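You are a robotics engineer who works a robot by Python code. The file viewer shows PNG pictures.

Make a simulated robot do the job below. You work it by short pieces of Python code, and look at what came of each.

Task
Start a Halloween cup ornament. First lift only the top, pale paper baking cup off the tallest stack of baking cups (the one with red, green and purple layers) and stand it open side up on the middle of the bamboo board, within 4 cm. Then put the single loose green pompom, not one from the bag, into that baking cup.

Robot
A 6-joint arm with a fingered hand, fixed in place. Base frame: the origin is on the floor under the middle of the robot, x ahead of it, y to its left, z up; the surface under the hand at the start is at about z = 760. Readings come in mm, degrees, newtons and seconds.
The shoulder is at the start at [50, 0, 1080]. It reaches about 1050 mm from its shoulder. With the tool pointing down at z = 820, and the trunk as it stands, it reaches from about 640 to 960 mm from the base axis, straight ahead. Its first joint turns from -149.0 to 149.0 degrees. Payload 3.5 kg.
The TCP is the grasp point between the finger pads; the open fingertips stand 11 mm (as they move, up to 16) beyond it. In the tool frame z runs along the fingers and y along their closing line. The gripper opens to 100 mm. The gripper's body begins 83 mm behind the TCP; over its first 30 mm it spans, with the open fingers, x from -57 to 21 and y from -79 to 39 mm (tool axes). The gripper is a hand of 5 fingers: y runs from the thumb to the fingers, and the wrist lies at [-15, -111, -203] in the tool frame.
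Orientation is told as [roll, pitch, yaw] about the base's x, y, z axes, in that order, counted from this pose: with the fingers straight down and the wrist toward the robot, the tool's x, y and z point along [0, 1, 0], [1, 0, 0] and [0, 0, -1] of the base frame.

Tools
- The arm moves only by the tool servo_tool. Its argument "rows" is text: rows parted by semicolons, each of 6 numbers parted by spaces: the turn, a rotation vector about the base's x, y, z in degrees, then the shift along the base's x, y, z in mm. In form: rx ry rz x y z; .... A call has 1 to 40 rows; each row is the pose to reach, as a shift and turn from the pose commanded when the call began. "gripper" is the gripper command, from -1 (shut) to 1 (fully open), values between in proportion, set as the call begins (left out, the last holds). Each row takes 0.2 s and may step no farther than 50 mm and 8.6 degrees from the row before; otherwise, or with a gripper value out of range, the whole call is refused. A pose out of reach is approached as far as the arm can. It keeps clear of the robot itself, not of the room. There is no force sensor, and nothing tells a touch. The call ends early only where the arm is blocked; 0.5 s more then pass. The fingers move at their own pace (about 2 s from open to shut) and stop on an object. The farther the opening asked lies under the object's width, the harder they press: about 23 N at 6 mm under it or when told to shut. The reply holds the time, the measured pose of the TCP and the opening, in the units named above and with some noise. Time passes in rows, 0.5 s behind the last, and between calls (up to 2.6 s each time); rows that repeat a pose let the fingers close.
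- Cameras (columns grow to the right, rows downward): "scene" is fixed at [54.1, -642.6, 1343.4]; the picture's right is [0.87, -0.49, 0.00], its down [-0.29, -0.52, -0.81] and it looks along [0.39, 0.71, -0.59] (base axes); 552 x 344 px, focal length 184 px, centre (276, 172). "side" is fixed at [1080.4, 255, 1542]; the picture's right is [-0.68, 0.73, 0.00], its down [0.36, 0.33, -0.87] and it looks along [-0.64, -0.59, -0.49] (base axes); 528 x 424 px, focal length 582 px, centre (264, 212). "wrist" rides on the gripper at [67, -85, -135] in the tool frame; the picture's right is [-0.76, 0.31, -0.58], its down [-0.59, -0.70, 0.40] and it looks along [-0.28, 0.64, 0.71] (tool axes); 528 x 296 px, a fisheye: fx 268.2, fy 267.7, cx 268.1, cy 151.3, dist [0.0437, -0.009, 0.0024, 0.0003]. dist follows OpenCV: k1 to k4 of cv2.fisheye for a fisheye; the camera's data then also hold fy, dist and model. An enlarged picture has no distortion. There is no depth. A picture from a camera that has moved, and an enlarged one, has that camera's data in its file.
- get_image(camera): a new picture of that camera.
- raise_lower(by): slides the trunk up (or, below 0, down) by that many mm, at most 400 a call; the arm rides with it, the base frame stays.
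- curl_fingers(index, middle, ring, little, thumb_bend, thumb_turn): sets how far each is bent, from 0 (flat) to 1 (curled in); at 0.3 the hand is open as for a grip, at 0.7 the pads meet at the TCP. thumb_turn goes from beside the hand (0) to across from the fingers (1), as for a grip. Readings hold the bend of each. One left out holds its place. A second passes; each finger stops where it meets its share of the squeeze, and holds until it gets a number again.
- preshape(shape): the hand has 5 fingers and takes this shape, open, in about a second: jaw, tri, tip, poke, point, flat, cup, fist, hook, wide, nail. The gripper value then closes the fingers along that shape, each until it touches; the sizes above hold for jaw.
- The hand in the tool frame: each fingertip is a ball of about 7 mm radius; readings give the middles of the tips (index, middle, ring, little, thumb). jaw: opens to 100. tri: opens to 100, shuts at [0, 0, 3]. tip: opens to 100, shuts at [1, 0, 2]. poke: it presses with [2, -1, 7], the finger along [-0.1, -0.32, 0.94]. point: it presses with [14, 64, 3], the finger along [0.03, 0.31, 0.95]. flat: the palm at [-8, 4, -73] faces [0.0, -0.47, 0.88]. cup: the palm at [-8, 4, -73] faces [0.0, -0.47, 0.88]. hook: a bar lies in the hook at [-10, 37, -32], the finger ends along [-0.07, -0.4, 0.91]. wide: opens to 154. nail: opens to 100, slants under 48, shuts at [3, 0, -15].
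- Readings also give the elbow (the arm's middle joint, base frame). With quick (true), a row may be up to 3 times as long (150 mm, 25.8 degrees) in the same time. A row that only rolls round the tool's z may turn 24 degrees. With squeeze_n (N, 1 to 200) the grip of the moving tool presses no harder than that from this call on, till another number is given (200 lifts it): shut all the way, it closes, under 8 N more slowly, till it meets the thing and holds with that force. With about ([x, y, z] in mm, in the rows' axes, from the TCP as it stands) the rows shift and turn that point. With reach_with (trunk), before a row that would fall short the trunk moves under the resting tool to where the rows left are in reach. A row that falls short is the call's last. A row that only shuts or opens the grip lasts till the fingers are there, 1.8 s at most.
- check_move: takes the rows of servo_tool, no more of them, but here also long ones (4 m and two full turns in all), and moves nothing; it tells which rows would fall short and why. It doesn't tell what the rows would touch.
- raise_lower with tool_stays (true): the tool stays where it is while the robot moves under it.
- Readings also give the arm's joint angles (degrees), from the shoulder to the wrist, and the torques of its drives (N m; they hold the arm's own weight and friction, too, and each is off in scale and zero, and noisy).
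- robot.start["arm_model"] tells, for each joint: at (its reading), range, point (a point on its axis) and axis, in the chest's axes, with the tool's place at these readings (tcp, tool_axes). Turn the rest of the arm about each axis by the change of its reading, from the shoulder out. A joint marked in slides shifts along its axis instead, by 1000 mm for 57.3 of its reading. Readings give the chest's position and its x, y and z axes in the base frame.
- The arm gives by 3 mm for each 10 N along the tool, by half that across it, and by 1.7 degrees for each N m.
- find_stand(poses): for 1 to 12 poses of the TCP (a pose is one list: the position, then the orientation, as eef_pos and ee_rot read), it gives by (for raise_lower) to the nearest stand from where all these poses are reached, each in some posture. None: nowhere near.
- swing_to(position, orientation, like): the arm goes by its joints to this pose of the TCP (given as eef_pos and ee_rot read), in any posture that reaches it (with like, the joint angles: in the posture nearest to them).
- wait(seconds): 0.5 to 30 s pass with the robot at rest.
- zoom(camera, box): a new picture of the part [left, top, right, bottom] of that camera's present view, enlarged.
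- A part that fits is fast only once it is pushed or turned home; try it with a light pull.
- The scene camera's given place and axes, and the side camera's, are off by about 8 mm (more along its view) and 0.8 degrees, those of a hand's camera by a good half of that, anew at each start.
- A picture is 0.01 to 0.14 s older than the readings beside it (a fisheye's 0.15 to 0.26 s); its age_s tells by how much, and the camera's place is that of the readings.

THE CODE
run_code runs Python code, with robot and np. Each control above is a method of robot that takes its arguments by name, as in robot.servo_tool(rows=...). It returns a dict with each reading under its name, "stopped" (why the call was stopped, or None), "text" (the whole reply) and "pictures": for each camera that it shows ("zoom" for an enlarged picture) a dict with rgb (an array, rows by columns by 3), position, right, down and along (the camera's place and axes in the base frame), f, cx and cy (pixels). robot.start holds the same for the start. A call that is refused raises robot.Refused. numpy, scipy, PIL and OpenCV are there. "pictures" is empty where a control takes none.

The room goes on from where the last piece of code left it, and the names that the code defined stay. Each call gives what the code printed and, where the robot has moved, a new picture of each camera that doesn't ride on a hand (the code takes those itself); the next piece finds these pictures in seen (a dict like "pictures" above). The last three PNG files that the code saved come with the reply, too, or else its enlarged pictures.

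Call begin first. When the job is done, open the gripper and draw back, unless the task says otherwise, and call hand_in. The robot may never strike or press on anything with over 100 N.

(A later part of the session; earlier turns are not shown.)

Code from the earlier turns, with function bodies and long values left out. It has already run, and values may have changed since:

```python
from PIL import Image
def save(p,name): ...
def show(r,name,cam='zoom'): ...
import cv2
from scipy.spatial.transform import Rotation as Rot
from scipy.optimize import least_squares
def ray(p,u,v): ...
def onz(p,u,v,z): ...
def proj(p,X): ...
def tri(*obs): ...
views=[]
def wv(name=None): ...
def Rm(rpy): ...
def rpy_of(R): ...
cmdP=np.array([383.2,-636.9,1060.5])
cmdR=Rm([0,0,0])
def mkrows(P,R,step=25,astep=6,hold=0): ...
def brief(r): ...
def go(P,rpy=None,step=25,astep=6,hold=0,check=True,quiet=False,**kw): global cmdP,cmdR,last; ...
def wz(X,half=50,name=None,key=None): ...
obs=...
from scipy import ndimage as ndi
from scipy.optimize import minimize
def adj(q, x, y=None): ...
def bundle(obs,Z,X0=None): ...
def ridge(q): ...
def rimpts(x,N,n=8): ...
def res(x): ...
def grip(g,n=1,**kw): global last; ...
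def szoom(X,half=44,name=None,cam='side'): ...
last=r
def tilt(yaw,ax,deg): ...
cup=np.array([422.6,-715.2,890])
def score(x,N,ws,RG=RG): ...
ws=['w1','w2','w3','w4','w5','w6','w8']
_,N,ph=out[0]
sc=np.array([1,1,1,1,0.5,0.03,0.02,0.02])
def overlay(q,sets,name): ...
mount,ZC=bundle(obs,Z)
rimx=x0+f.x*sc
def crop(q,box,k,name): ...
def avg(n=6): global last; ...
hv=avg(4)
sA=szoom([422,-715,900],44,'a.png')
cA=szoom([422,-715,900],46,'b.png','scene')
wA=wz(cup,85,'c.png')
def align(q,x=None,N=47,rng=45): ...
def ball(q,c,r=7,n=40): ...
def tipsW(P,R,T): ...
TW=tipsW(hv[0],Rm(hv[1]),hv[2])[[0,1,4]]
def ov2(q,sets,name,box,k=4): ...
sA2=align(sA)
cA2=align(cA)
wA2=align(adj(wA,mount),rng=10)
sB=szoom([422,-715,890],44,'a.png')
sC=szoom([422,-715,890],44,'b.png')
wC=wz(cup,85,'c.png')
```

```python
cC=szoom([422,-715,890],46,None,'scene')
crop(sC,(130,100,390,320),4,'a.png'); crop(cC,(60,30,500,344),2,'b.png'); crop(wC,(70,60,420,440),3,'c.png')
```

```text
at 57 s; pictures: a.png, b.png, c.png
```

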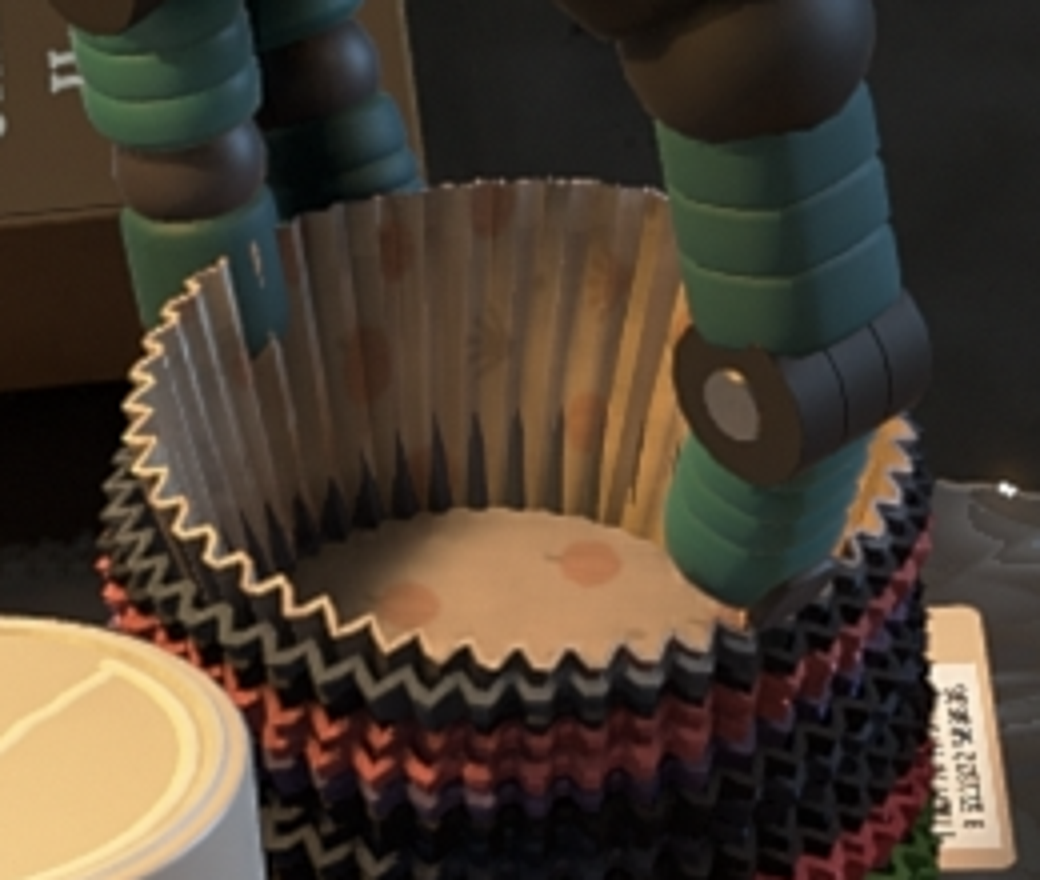

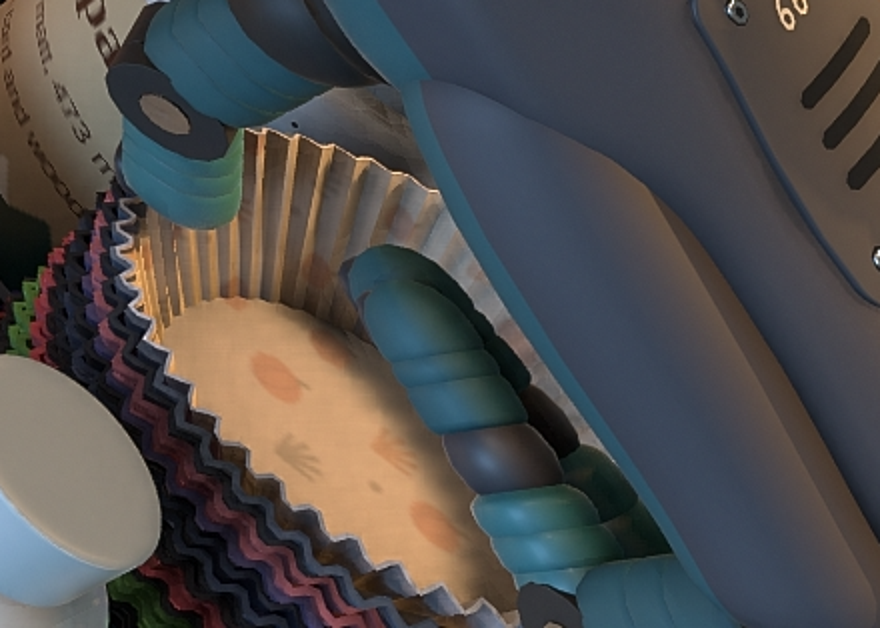

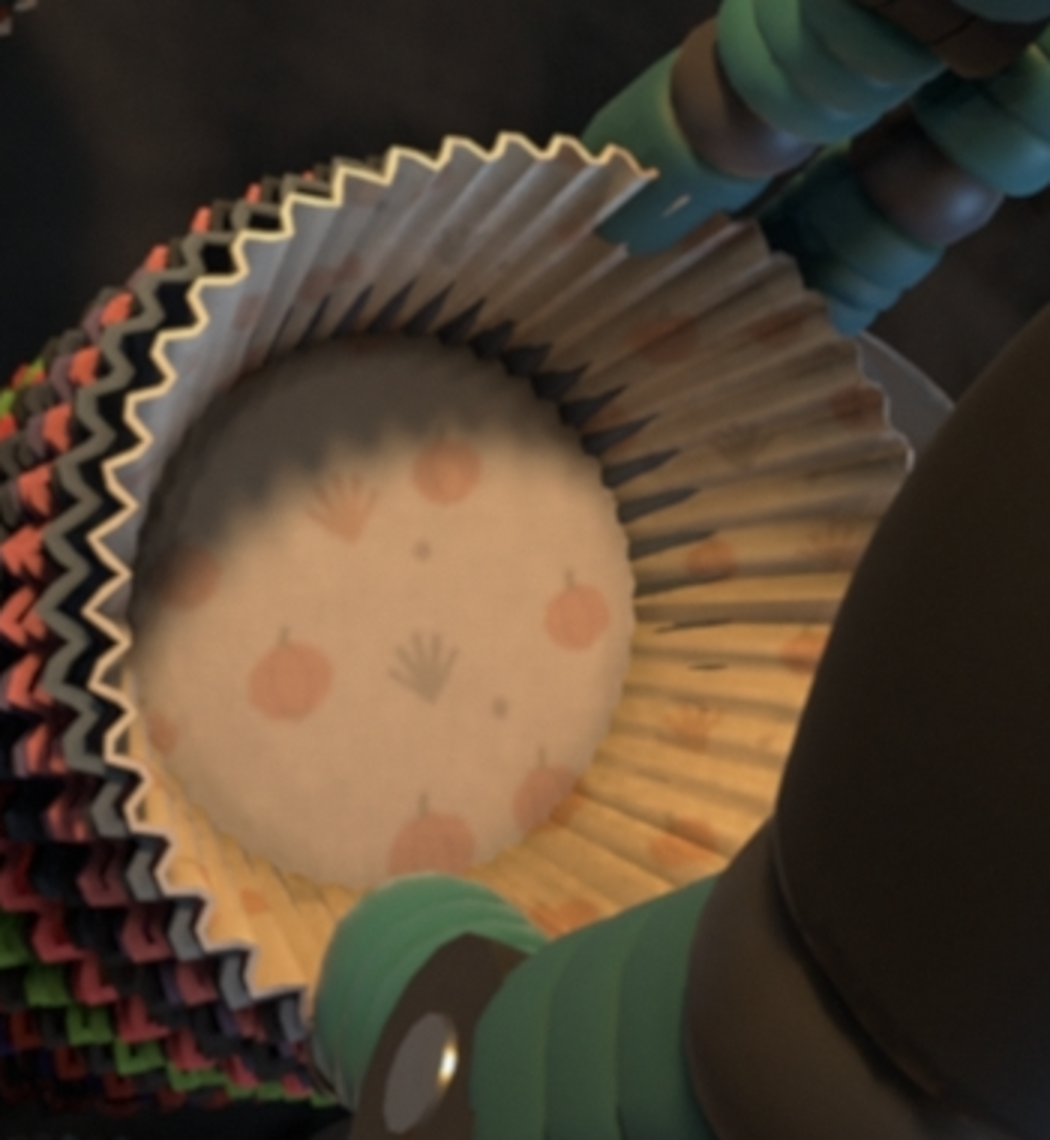

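```python
# refit the untouched rim, level, to get a model of the cup
x0=rimx.copy(); x0[6:]=0
f=minimize(lambda y:-score(x0+np.r_[y,0,0]*sc,N,ws),np.zeros(6),method='Powell'); rimL=x0+np.r_[f.x,0,0]*sc; print(np.round(rimL,3).tolist(),f.fun)
C0=rimL[:3].copy()
model=rimpts(rimL,47)-C0
floor={k:tri(*[(ZC[w],*uv) for w,uv in o.items()])[0]-C0 for k,o in obs.items()}
def shifted(q,ref,refal):
    # same camera as ref: carry the alignment over
    r=dict(q); k=q['f']/ref['f']; r['cx']=q['cx']+(refal['cx']-ref['cx'])*k; r['cy']=q['cy']+(refal['cy']-ref['cy'])*k; return r
sA2=align(sA,rimL); cA2=align(cA,rimL)
def posed(x,P): return C0+x[:3]+np.atleast_2d(P)@Rot.from_rotvec(x[3:6],degrees=True).as_matrix().T
def fitcup(cams,x0,wts=None):
    G=[ridge(q) for q in cams]
    def s(x):
        P=posed(x,model); t=0
        for q,g in zip(cams,G):
            uv=proj(q,P); t+=np.clip(ndi.map_coordinates(g,[uv[:,1],uv[:,0]],order=1),-15,30).mean()
        return -t
    rng=np.random.default_rng(0); best=None
    for i in range(25):
        xi=np.array(x0)+(i>0)*rng.normal(0,1,6)*[1,1,1.5,2,2,2]
        f=minimize(s,xi,method='Nelder-Mead',options=dict(initial_simplex=xi+np.r_[np.zeros((1,6)),np.eye(6)],maxfev=500))
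        if best is None or f.fun<best.fun: best=f
    print('cup pose',best.x,best.fun); return best.x
sC2=shifted(sC,sA,sA2); cC2=shifted(cC,cA,cA2); wC2=adj(wC,mount)
fo=dict(d1=(210.5,243.5),d2=(236.5,296),A=(219,217.5),B=(262,265.5),C=(166.5,287))
fs=dict(A=(130+405/4,100+603/4),B=(130+590/4,100+563/4))
f=least_squares(lambda x:np.concatenate([proj(wC2,posed(x,floor[k]))[0]-uv for k,uv in fo.items()]+[proj(sC2,posed(x,floor[k]))[0]-uv for k,uv in fs.items()]),np.zeros(6)); print(f.x,f.fun)
xc=fitcup([sC2,wC2,cC2],f.x)
P=posed(xc,model); print('hi',P[P[:,2].argmax()],'lo',P[P[:,2].argmin()])
TW=tipsW(last['eef_pos'],Rm(last['ee_rot']),last['fingertips'])[[0,1,4]]; print(TW)
for q,nm,box,k in ((sC2,'a.png',(130,100,390,320),4),(wC2,'c.png',(70,60,420,440),3)):
    ov2(q,[(P,(0,255,0)),(posed(np.zeros(6),model),(0,160,255))]+[(ball(q,c),(255,255,0)) for c in TW],nm,box,k)
```

```text
[422.379, -715.328, 890.034, 34.733, 0.854, 0.115, 0.0, 0.0] -11.798667747038175
shift [-15.24  -9.37] -15.399421567889297
shift [-6.78 12.2 ] -5.478812373173819
[  2.83   8.09   4.86 -11.51  -0.67   1.46] [ 0.45  0.55 -0.04  0.88  0.53 -0.38  0.33  0.72 -0.08 -0.14 -0.46  0.66 -2.3   0.11]
cup pose [  3.57  10.13   6.66 -11.6   -0.7    2.04] -21.022439030970542
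hi [ 430.07 -739.81  903.86] lo [ 424.2  -670.39  889.53]
[[ 431.87 -746.88  892.85]
 [ 413.58 -748.72  892.75]
 [ 422.95 -677.8   893.3 ]]
at 57 s; pictures: a.png, c.png
```

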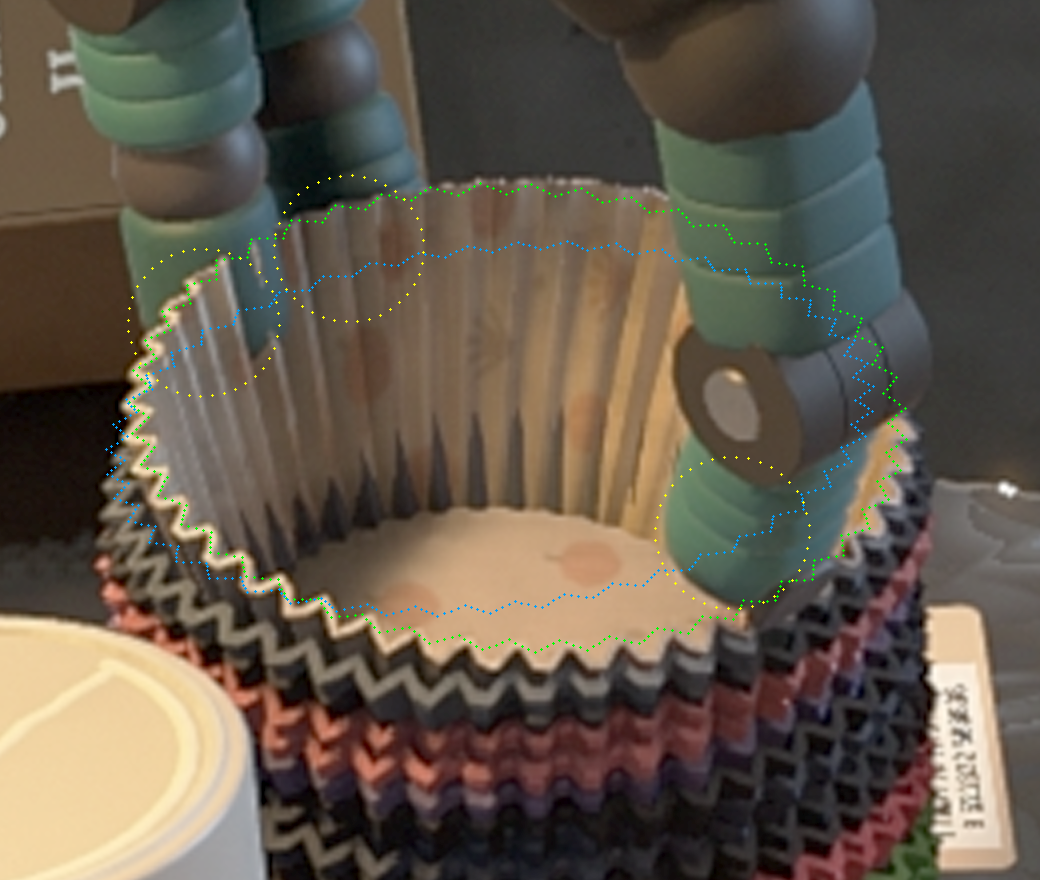

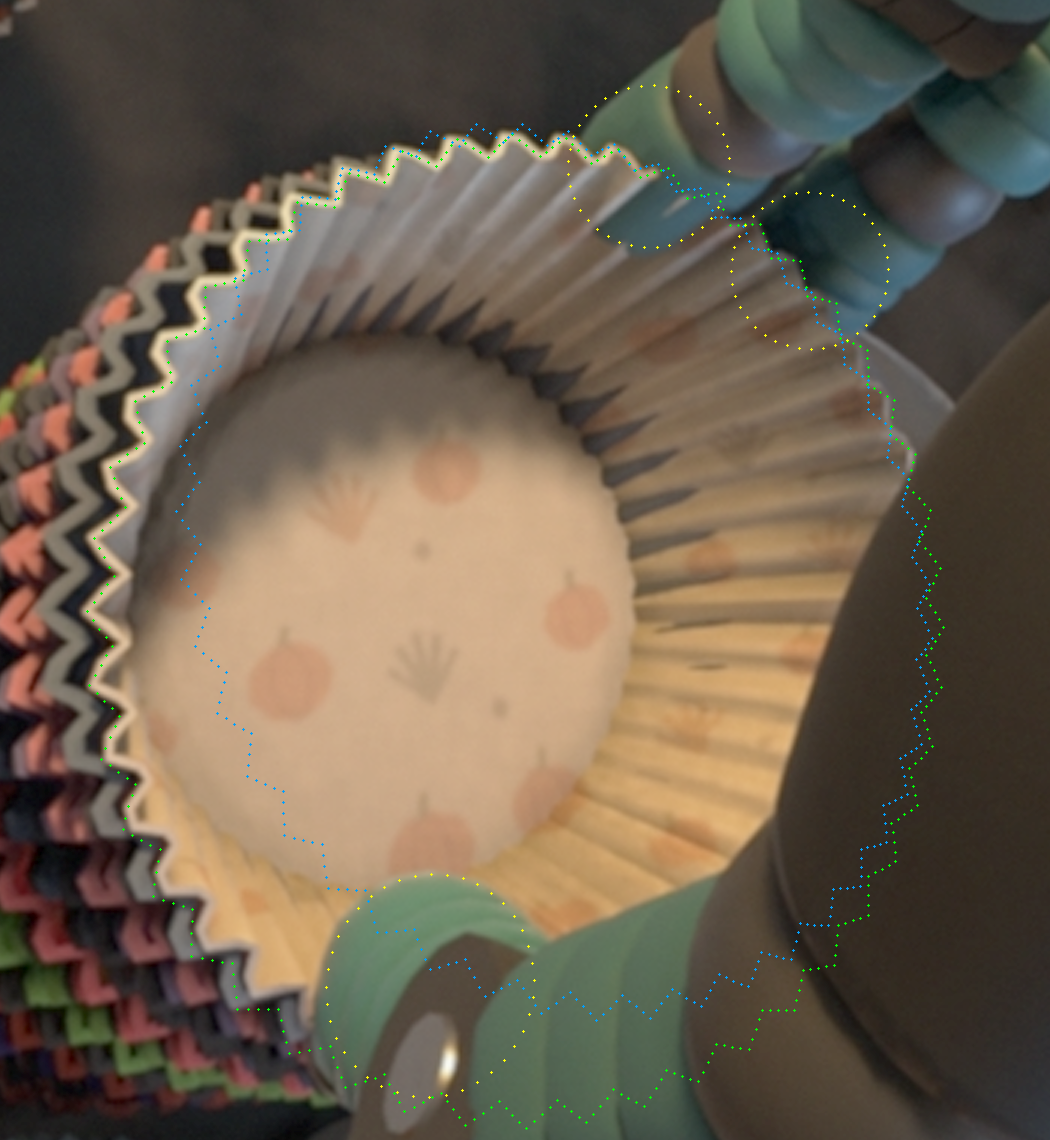

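```python
def state(r=None):
    r=r or last; TW=tipsW(r['eef_pos'],Rm(r['ee_rot']),r['fingertips'])[[0,1,4]]; print('open',r['opening'],'tipsW',TW.round(1).tolist()); return TW
grip(-0.02,2); state()
sD=szoom([422,-715,890],44,'a.png')
go(cmdP+[0,-2,0.7],hold=2,gripper=-0.12,check=False); state()
sE=szoom([422,-715,890],44,'b.png'); wE=wz(cup,85,'c.png')
```

```text
g -0.02 open 51.9 bend [0.51, 0.5, 0.96, 0.98, 0.48, 1.0] tips [[8.8, 30.9, 3.9], [-8.9, 31.7, 4.6], [-22.8, -18.4, -45.6], [-33.2, -17.3, -52.2], [0.2, -37.9, 4.3]] pos [423.0, -715.9, 896.7] None
open 51.9 tipsW [[431.8, -746.8, 892.9], [414.1, -747.6, 892.0], [423.2, -678.0, 892.4]]
t 61.4 pos [423.4, -716.8, 897.5] rot [0.4, 0.0, -90.0] open 52.1 stopped None J [59.4, 91.7, 0.0, 12.8, -20.4, -60.2, 35.9]
open 52.1 tipsW [[432.2, -747.7, 893.7], [414.5, -748.5, 892.8], [423.6, -678.9, 893.2]]
at 62 s; pictures: scene, side, a.png, b.png, c.png
```

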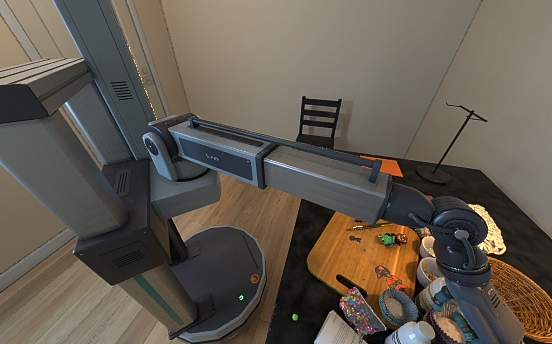

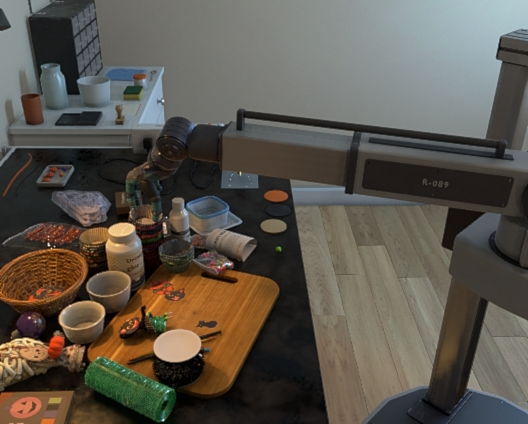

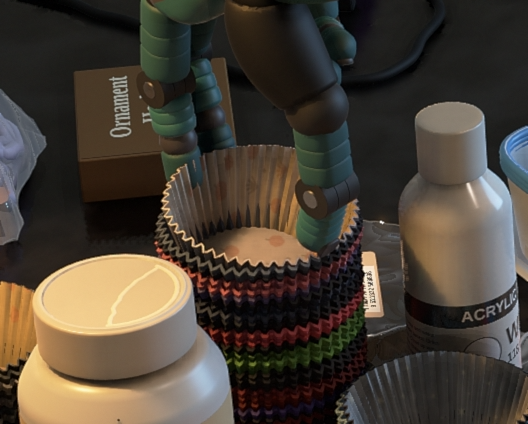

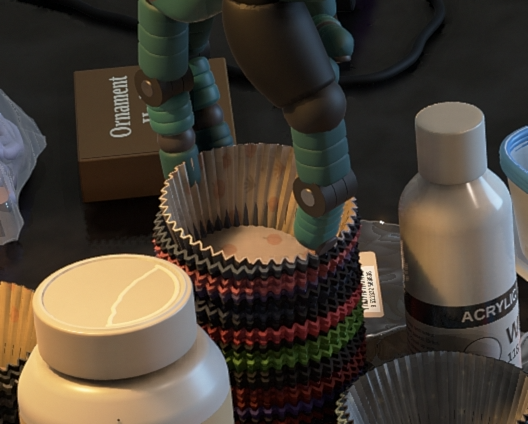

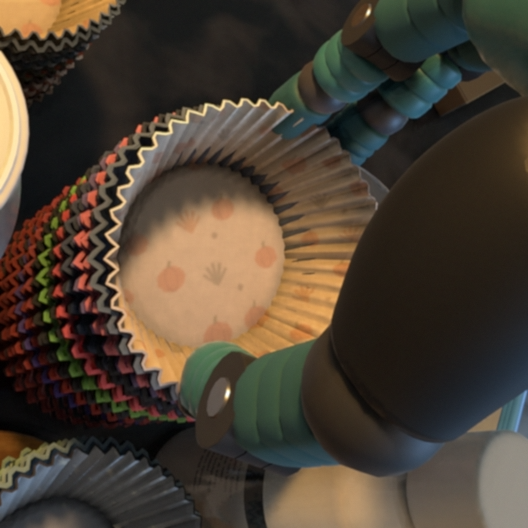

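```python
go(cmdP+[-1,-3,0],step=1.5,hold=2,check=False); state()
sF=szoom([422,-715,890],44)
go(cmdP+[0,0,3],step=1,hold=2,check=False); state()
sG=szoom([422,-715,890],44); wG=wz(cup,85,'c.png')
def side_by(qs,box,k,name):
    ims=[Image.fromarray(q['rgb']).crop(box) for q in qs]; w,h=ims[0].size
    o=Image.new('RGB',(w*k*len(ims),h*k))
    for i,im in enumerate(ims): o.paste(im.resize((w*k,h*k),Image.BICUBIC),(i*w*k,0))
    o=Image.fromarray((255*(np.array(o)/255.)**0.75).astype(np.uint8)); o.save(name)
side_by([sF,sG],(135,110,385,424),3,'a.png')
def flow(q0,q1,box):
    a,b=[cv2.cvtColor(q['rgb'],cv2.COLOR_RGB2GRAY).astype(np.float32) for q in (q0,q1)]
    l,t,r_,bt=box; T=a[t:bt,l:r_]; m=cv2.matchTemplate(b,T,cv2.TM_CCOEFF_NORMED); _,v,_,(x,y)=cv2.minMaxLoc(m)
    return (x-l,y-t,round(v,2))
for q in (sC,sE,sF,sG): print(flow(sB,q,(240,290,330,390)))
```

```text
t 65.9 pos [422.8, -719.4, 898.1] rot [0.4, 0.0, -90.0] open 52.1 stopped None J [59.6, 91.7, 0.0, 12.9, -20.3, -60.2, 35.7]
open 52.1 tipsW [[431.6, -750.3, 894.3], [413.6, -751.3, 894.7], [423.0, -681.5, 893.8]]
t 67.0 pos [423.3, -719.8, 899.7] rot [0.4, 0.0, -90.0] open 51.5 stopped None J [59.6, 91.9, 0.0, 12.9, -20.3, -60.3, 35.6]
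open 51.5 tipsW [[432.1, -750.7, 895.9], [414.0, -750.9, 897.1], [423.5, -681.9, 895.4]]
(3, 4, 0.7)
(2, 2, 0.77)
(1, 0, 0.89)
(1, 0, 0.91)
at 67 s; pictures: scene, side, c.png, a.png
```

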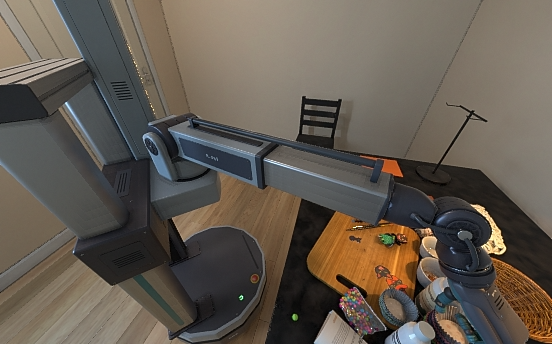

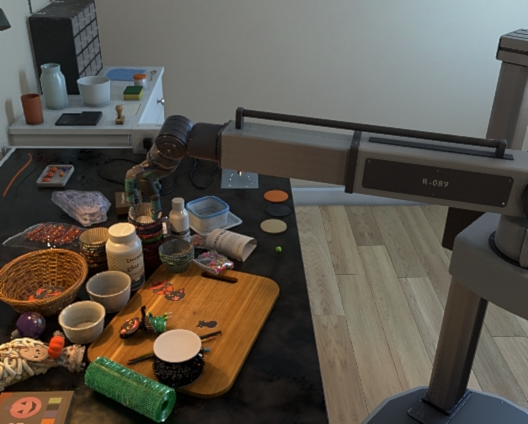

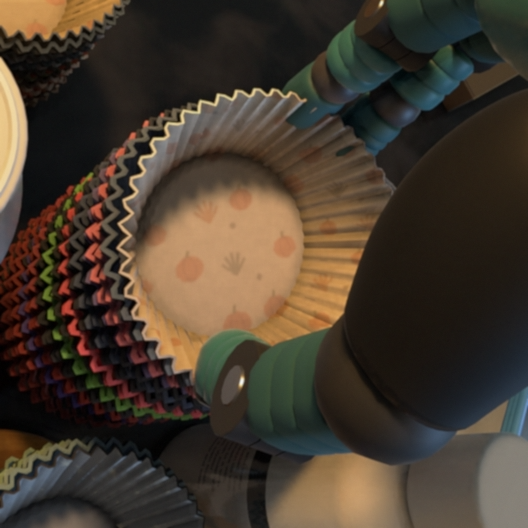

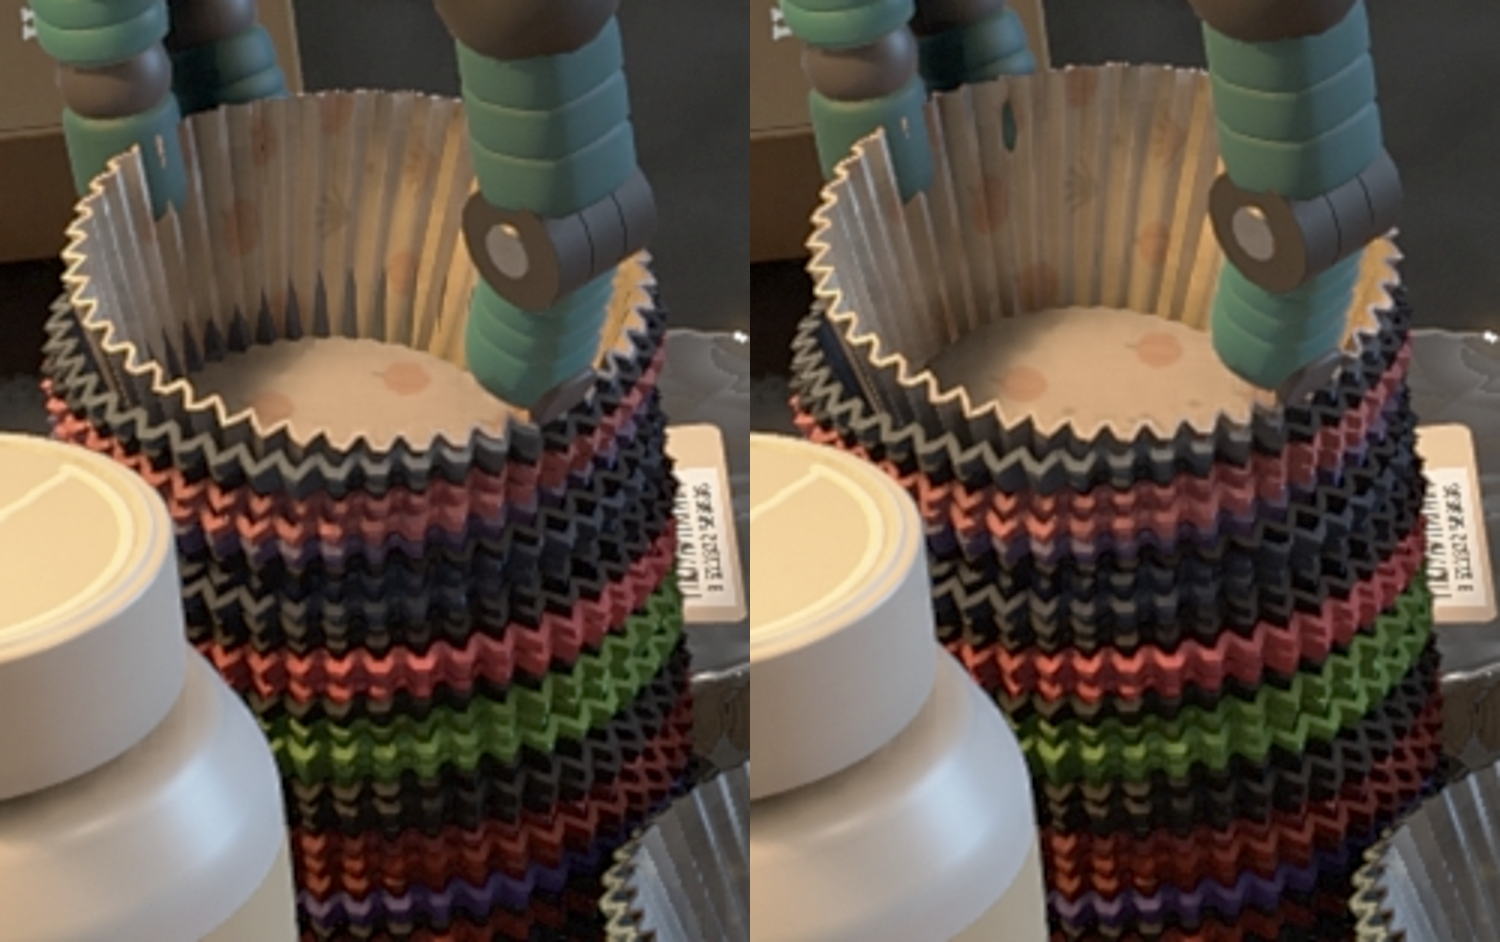

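```python
go(cmdP+[0,0,6],step=1,hold=2,check=False); state()
sH=szoom([422,-715,890],44); wH=wz(cup+[0,5,10],85,'c.png'); cH=szoom([422,-715,890],46,None,'scene')
side_by([sG,sH],(135,90,385,404),3,'a.png'); crop(cH,(60,10,400,300),3,'b.png')
print(flow(sB,sH,(240,290,330,390)))
```

```text
t 68.7 pos [422.3, -719.9, 906.6] rot [0.4, 0.0, -90.0] open 51.5 stopped None J [59.6, 92.4, 0.0, 12.9, -20.2, -60.8, 35.4]
open 51.5 tipsW [[431.1, -750.8, 902.8], [413.0, -751.0, 904.0], [422.5, -682.0, 902.3]]
(1, 0, 0.91)
at 69 s; pictures: scene, side, c.png, a.png, b.png
```

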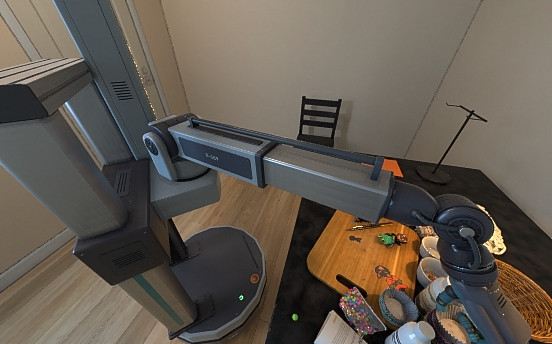

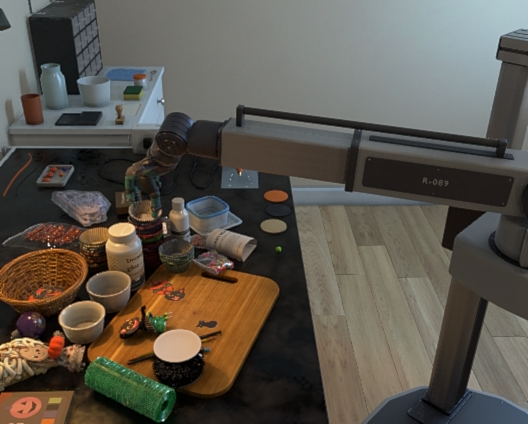

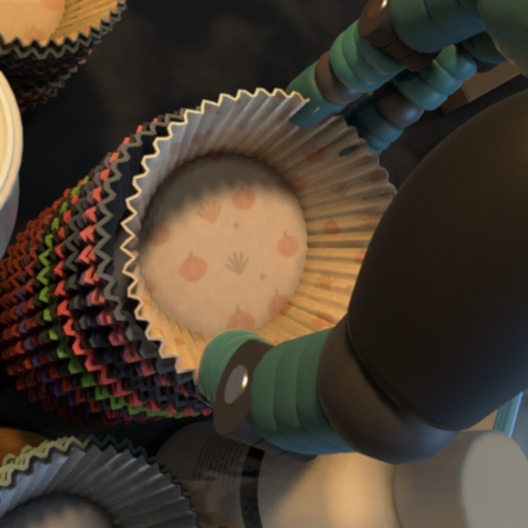

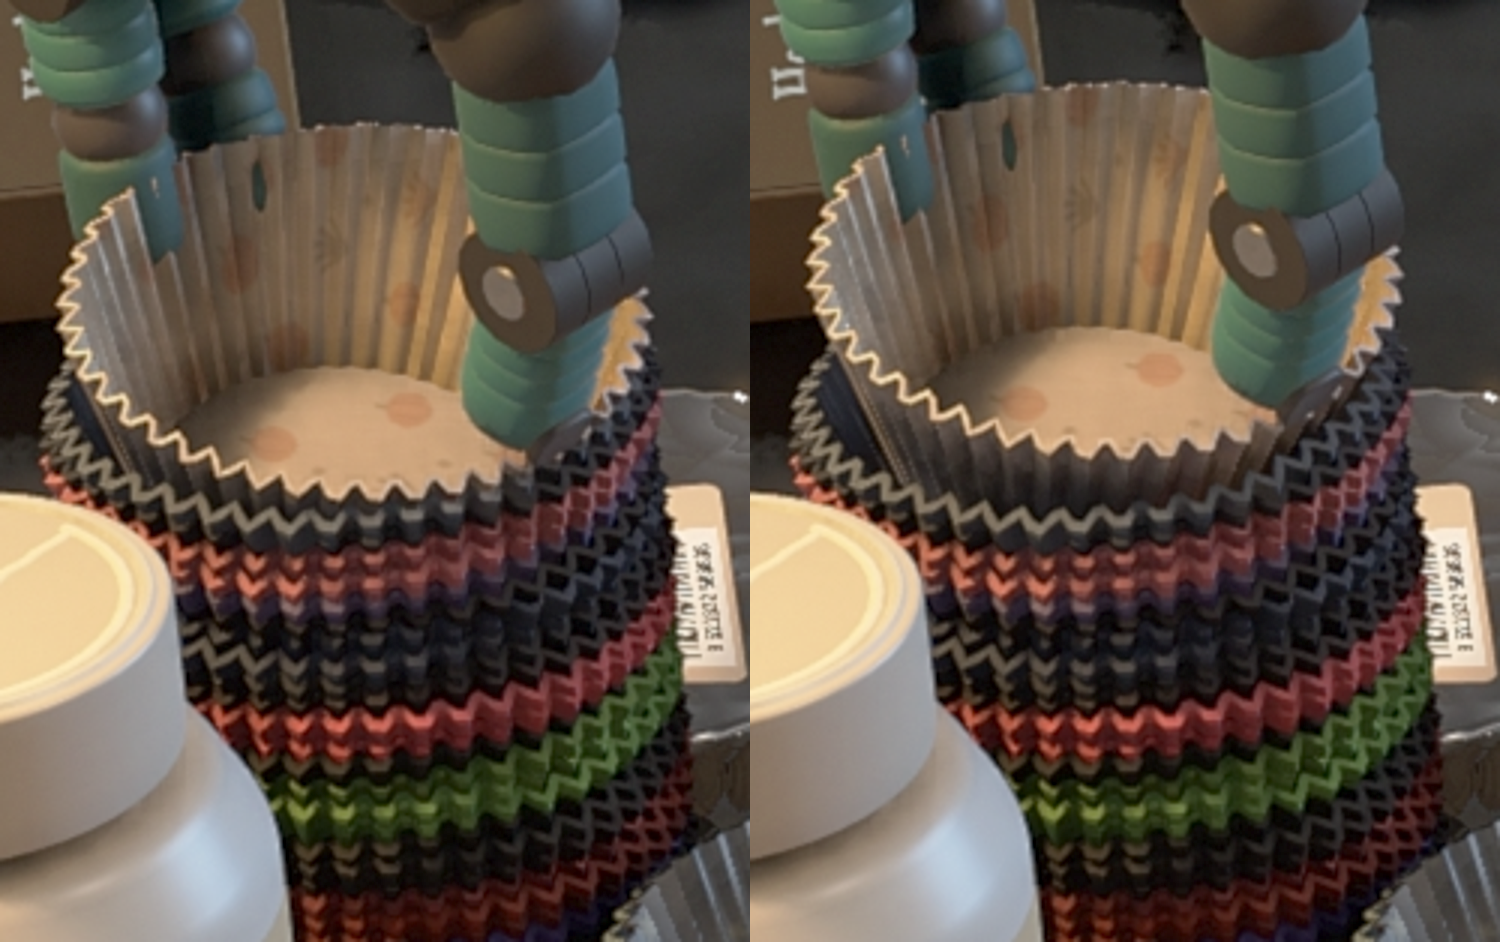

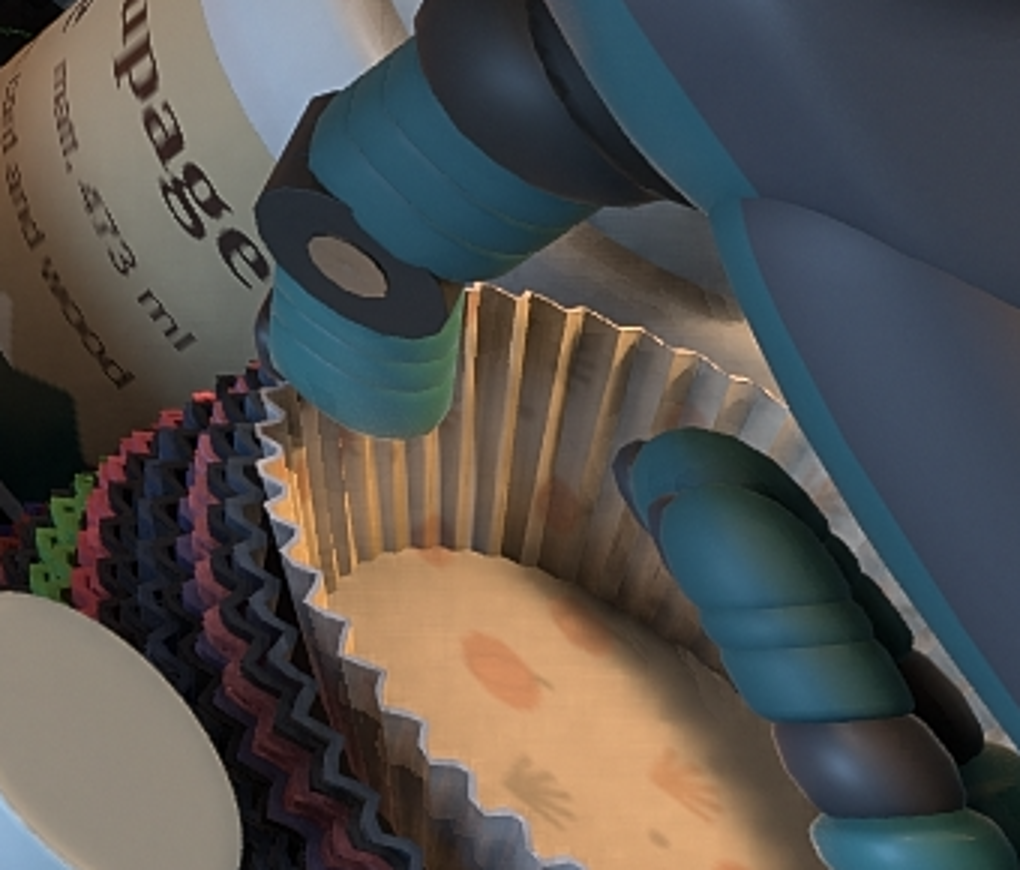

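```python
BOX=[170,100,340,270]
def hz(name=None):
    q=robot.zoom(camera='wrist',box=BOX)['pictures']['zoom']
    if name: save(q,name)
    return q
h0=hz()
go(cmdP+[0,0,10],step=2,hold=2,check=False); state()
h1=hz()
last=robot.wait(seconds=15); state()
h2=hz('c.png')
side_by([h0,h1,h2],(60,60,400,440),2,'a.png')
sI=szoom([422,-715,890],44,'b.png')
for q in (h1,h2): print(flow(h0,q,(150,200,280,320)),flow(h0,q,(170,300,230,380)))
```

```text
t 70.2 pos [421.9, -718.8, 916.1] rot [0.4, 0.0, -90.0] open 51.5 stopped None J [59.5, 93.2, 0.0, 12.9, -20.1, -61.6, 35.1]
open 51.5 tipsW [[430.7, -749.7, 912.3], [412.6, -749.9, 913.5], [422.1, -680.9, 911.8]]
open 51.5 tipsW [[430.7, -749.7, 912.1], [412.6, -749.9, 913.3], [422.1, -680.9, 911.6]]
(0, 0, 0.99) (0, 0, 0.98)
(0, 0, 0.99) (0, 0, 0.98)
at 85 s; pictures: scene, side, c.png, b.png
```

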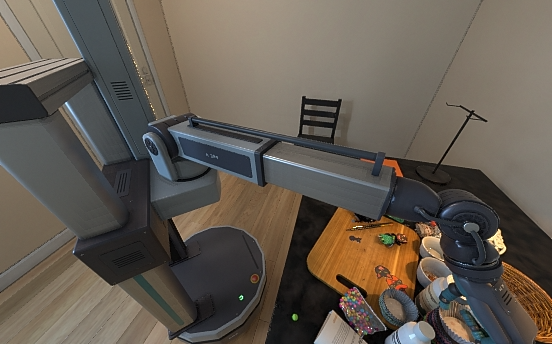

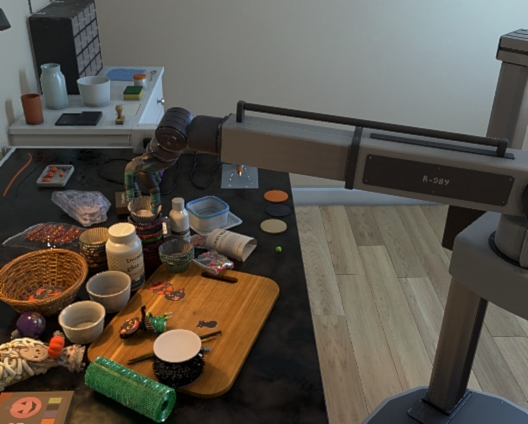

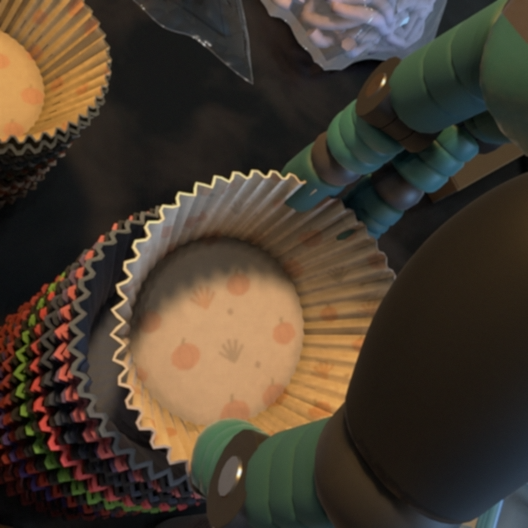

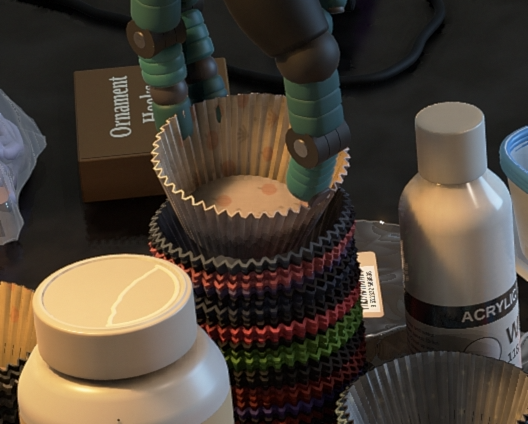

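```python
def ortho(q,z,x0,x1,y0,y1,k=2):
    xs=np.arange(x0,x1,1/k); ys=np.arange(y1,y0,-1/k); X,Y=np.meshgrid(xs,ys)
    uv=proj(q,np.stack([X.ravel(),Y.ravel(),np.full(X.size,z)],1)).astype(np.float32)
    return cv2.remap(q['rgb'],uv[:,0].reshape(X.shape),uv[:,1].reshape(X.shape),cv2.INTER_CUBIC)
def grid(im,x0,x1,y0,y1,k=2,s=50):
    im=im.copy()
    for x in range(int(np.ceil(x0/s))*s,x1,s): cv2.line(im,(int((x-x0)*k),0),(int((x-x0)*k),im.shape[0]),(0,255,255),1); cv2.putText(im,str(x),(int((x-x0)*k)+2,12),0,0.45,(255,255,255),1)
    for y in range(int(np.ceil(y0/s))*s,y1,s): cv2.line(im,(0,int((y1-y)*k)),(im.shape[1],int((y1-y)*k)),(0,255,255),1); cv2.putText(im,str(y),(2,int((y1-y)*k)-2),0,0.45,(255,255,255),1)
    return im
def rotfix(q,ref,refal,X):
    # turn camera q so that point X lands where the aligned zoom saw it
    uv=proj(refal,X)[0]; o,d=ray(ref,*uv); t=(X-o)/np.linalg.norm(X-o)
    Rr=Rot.align_vectors([t],[d])[0].as_matrix(); r=dict(q)
    for k in ('right','down','along'): r[k]=Rr@np.array(q[k])
    return r
fixS=lambda q: rotfix(q,sA,sA2,C0); fixC=lambda q: rotfix(q,cA,cA2,C0)
sb=fixS(robot.zoom(camera='side',box=[70,230,300,415])['pictures']['zoom']); cb=fixC(robot.zoom(camera='scene',box=[270,195,460,335])['pictures']['zoom'])
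w0=adj(views[0],mount)
B=(250,750,-720,-250)
for q,nm in ((sb,'a.png'),(cb,'b.png'),(w0,'c.png')): Image.fromarray(grid(ortho(q,775,*B),*B)).save(nm)
```

```text
at 85 s; pictures: a.png, b.png, c.png
```

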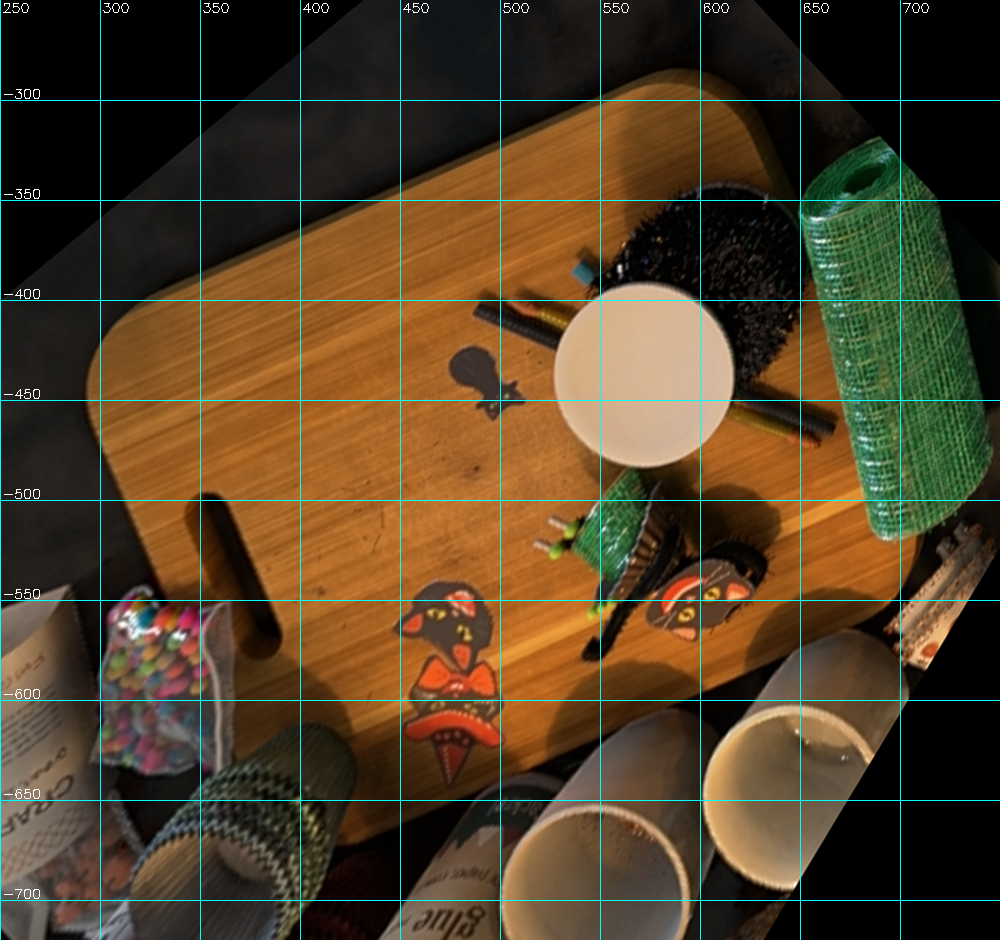

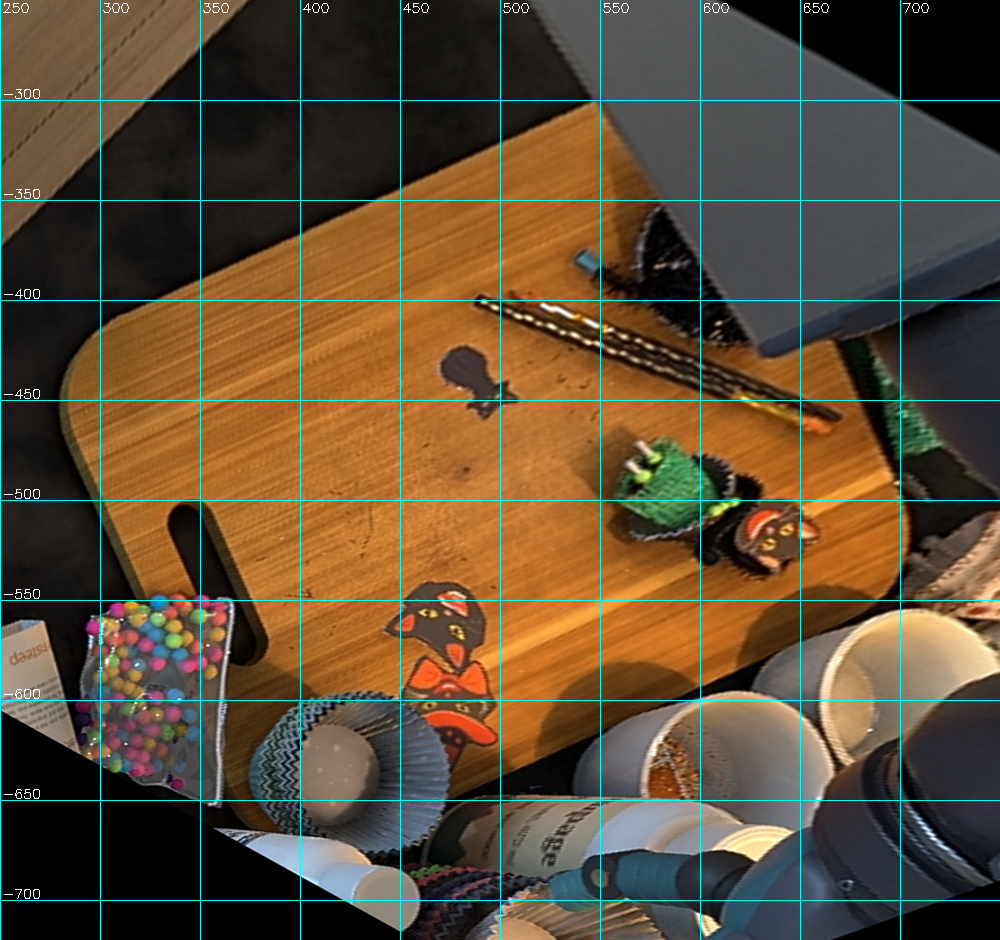

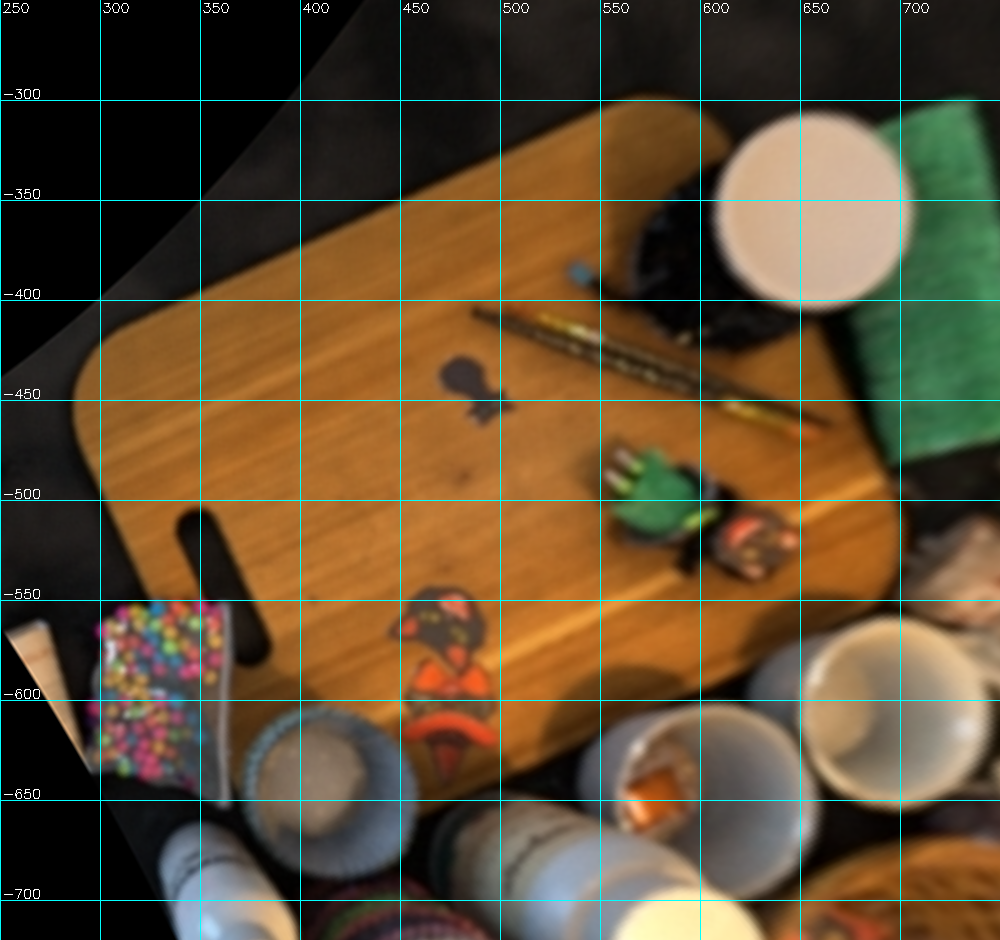

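```python
go(cmdP+[0,0,20],step=4,check=False,quiet=True)
go([cmdP[0],cmdP[1],975],step=8,hold=2,check=False); state()
h3=hz('c.png'); print(flow(h0,h3,(150,200,280,320)))
sJ=szoom([422,-715,940],44,'a.png')
h3c=adj(h3,mount); sJ2=fixS(sJ)
fo=dict(d1=(230,311),d2=(257.5,364.5),A=(238,284),B=(284,332),C=(186,355))
x0=np.array([2,4,85,-11,0,2.])
f=least_squares(lambda x:np.concatenate([proj(h3c,posed(x,floor[k]))[0]-uv for k,uv in fo.items()]+[(x-x0)*0.2]),x0); print(f.x,f.fun)
xc=fitcup([sJ2,h3c],f.x)
ov2(sJ2,[(posed(xc,model),(0,255,0))],'b.png',(120,80,400,340),3)
Rc=Rot.from_rotvec(xc[3:],degrees=True).as_matrix()
cupT_pos=cmdR.T@(C0+xc[:3]-np.array(last['eef_pos'])); cupT_up=cmdR.T@Rc[:,2]; print('rim centre in tool',cupT_pos,'up in tool',cupT_up, 'up',Rc[:,2])
```

```text
t 88.1 pos [422.1, -719.9, 974.3] rot [0.4, 0.0, -90.0] open 51.5 stopped None J [59.5, 97.9, 0.0, 13.3, -19.3, -66.0, 33.4]
open 51.5 tipsW [[430.9, -750.8, 970.5], [412.8, -751.0, 971.7], [422.3, -682.0, 970.0]]
(0, 1, 0.93)
[  2.27   1.62  81.5  -10.78   1.29   2.3 ] [ 0.15 -0.02  0.38 -0.29  0.16 -0.58 -0.41  0.51 -0.26  0.38  0.05 -0.48 -0.7   0.04  0.26  0.06]
cup pose [  2.82   5.04  83.48 -11.21   0.88   2.95] -15.165816869177963
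rim centre in tool [ 3.1  -9.61  0.78] up in tool [ 0.01 -0.19 -0.98] up [0.01 0.19 0.98]
at 88 s; pictures: scene, side, c.png, a.png, b.png
```

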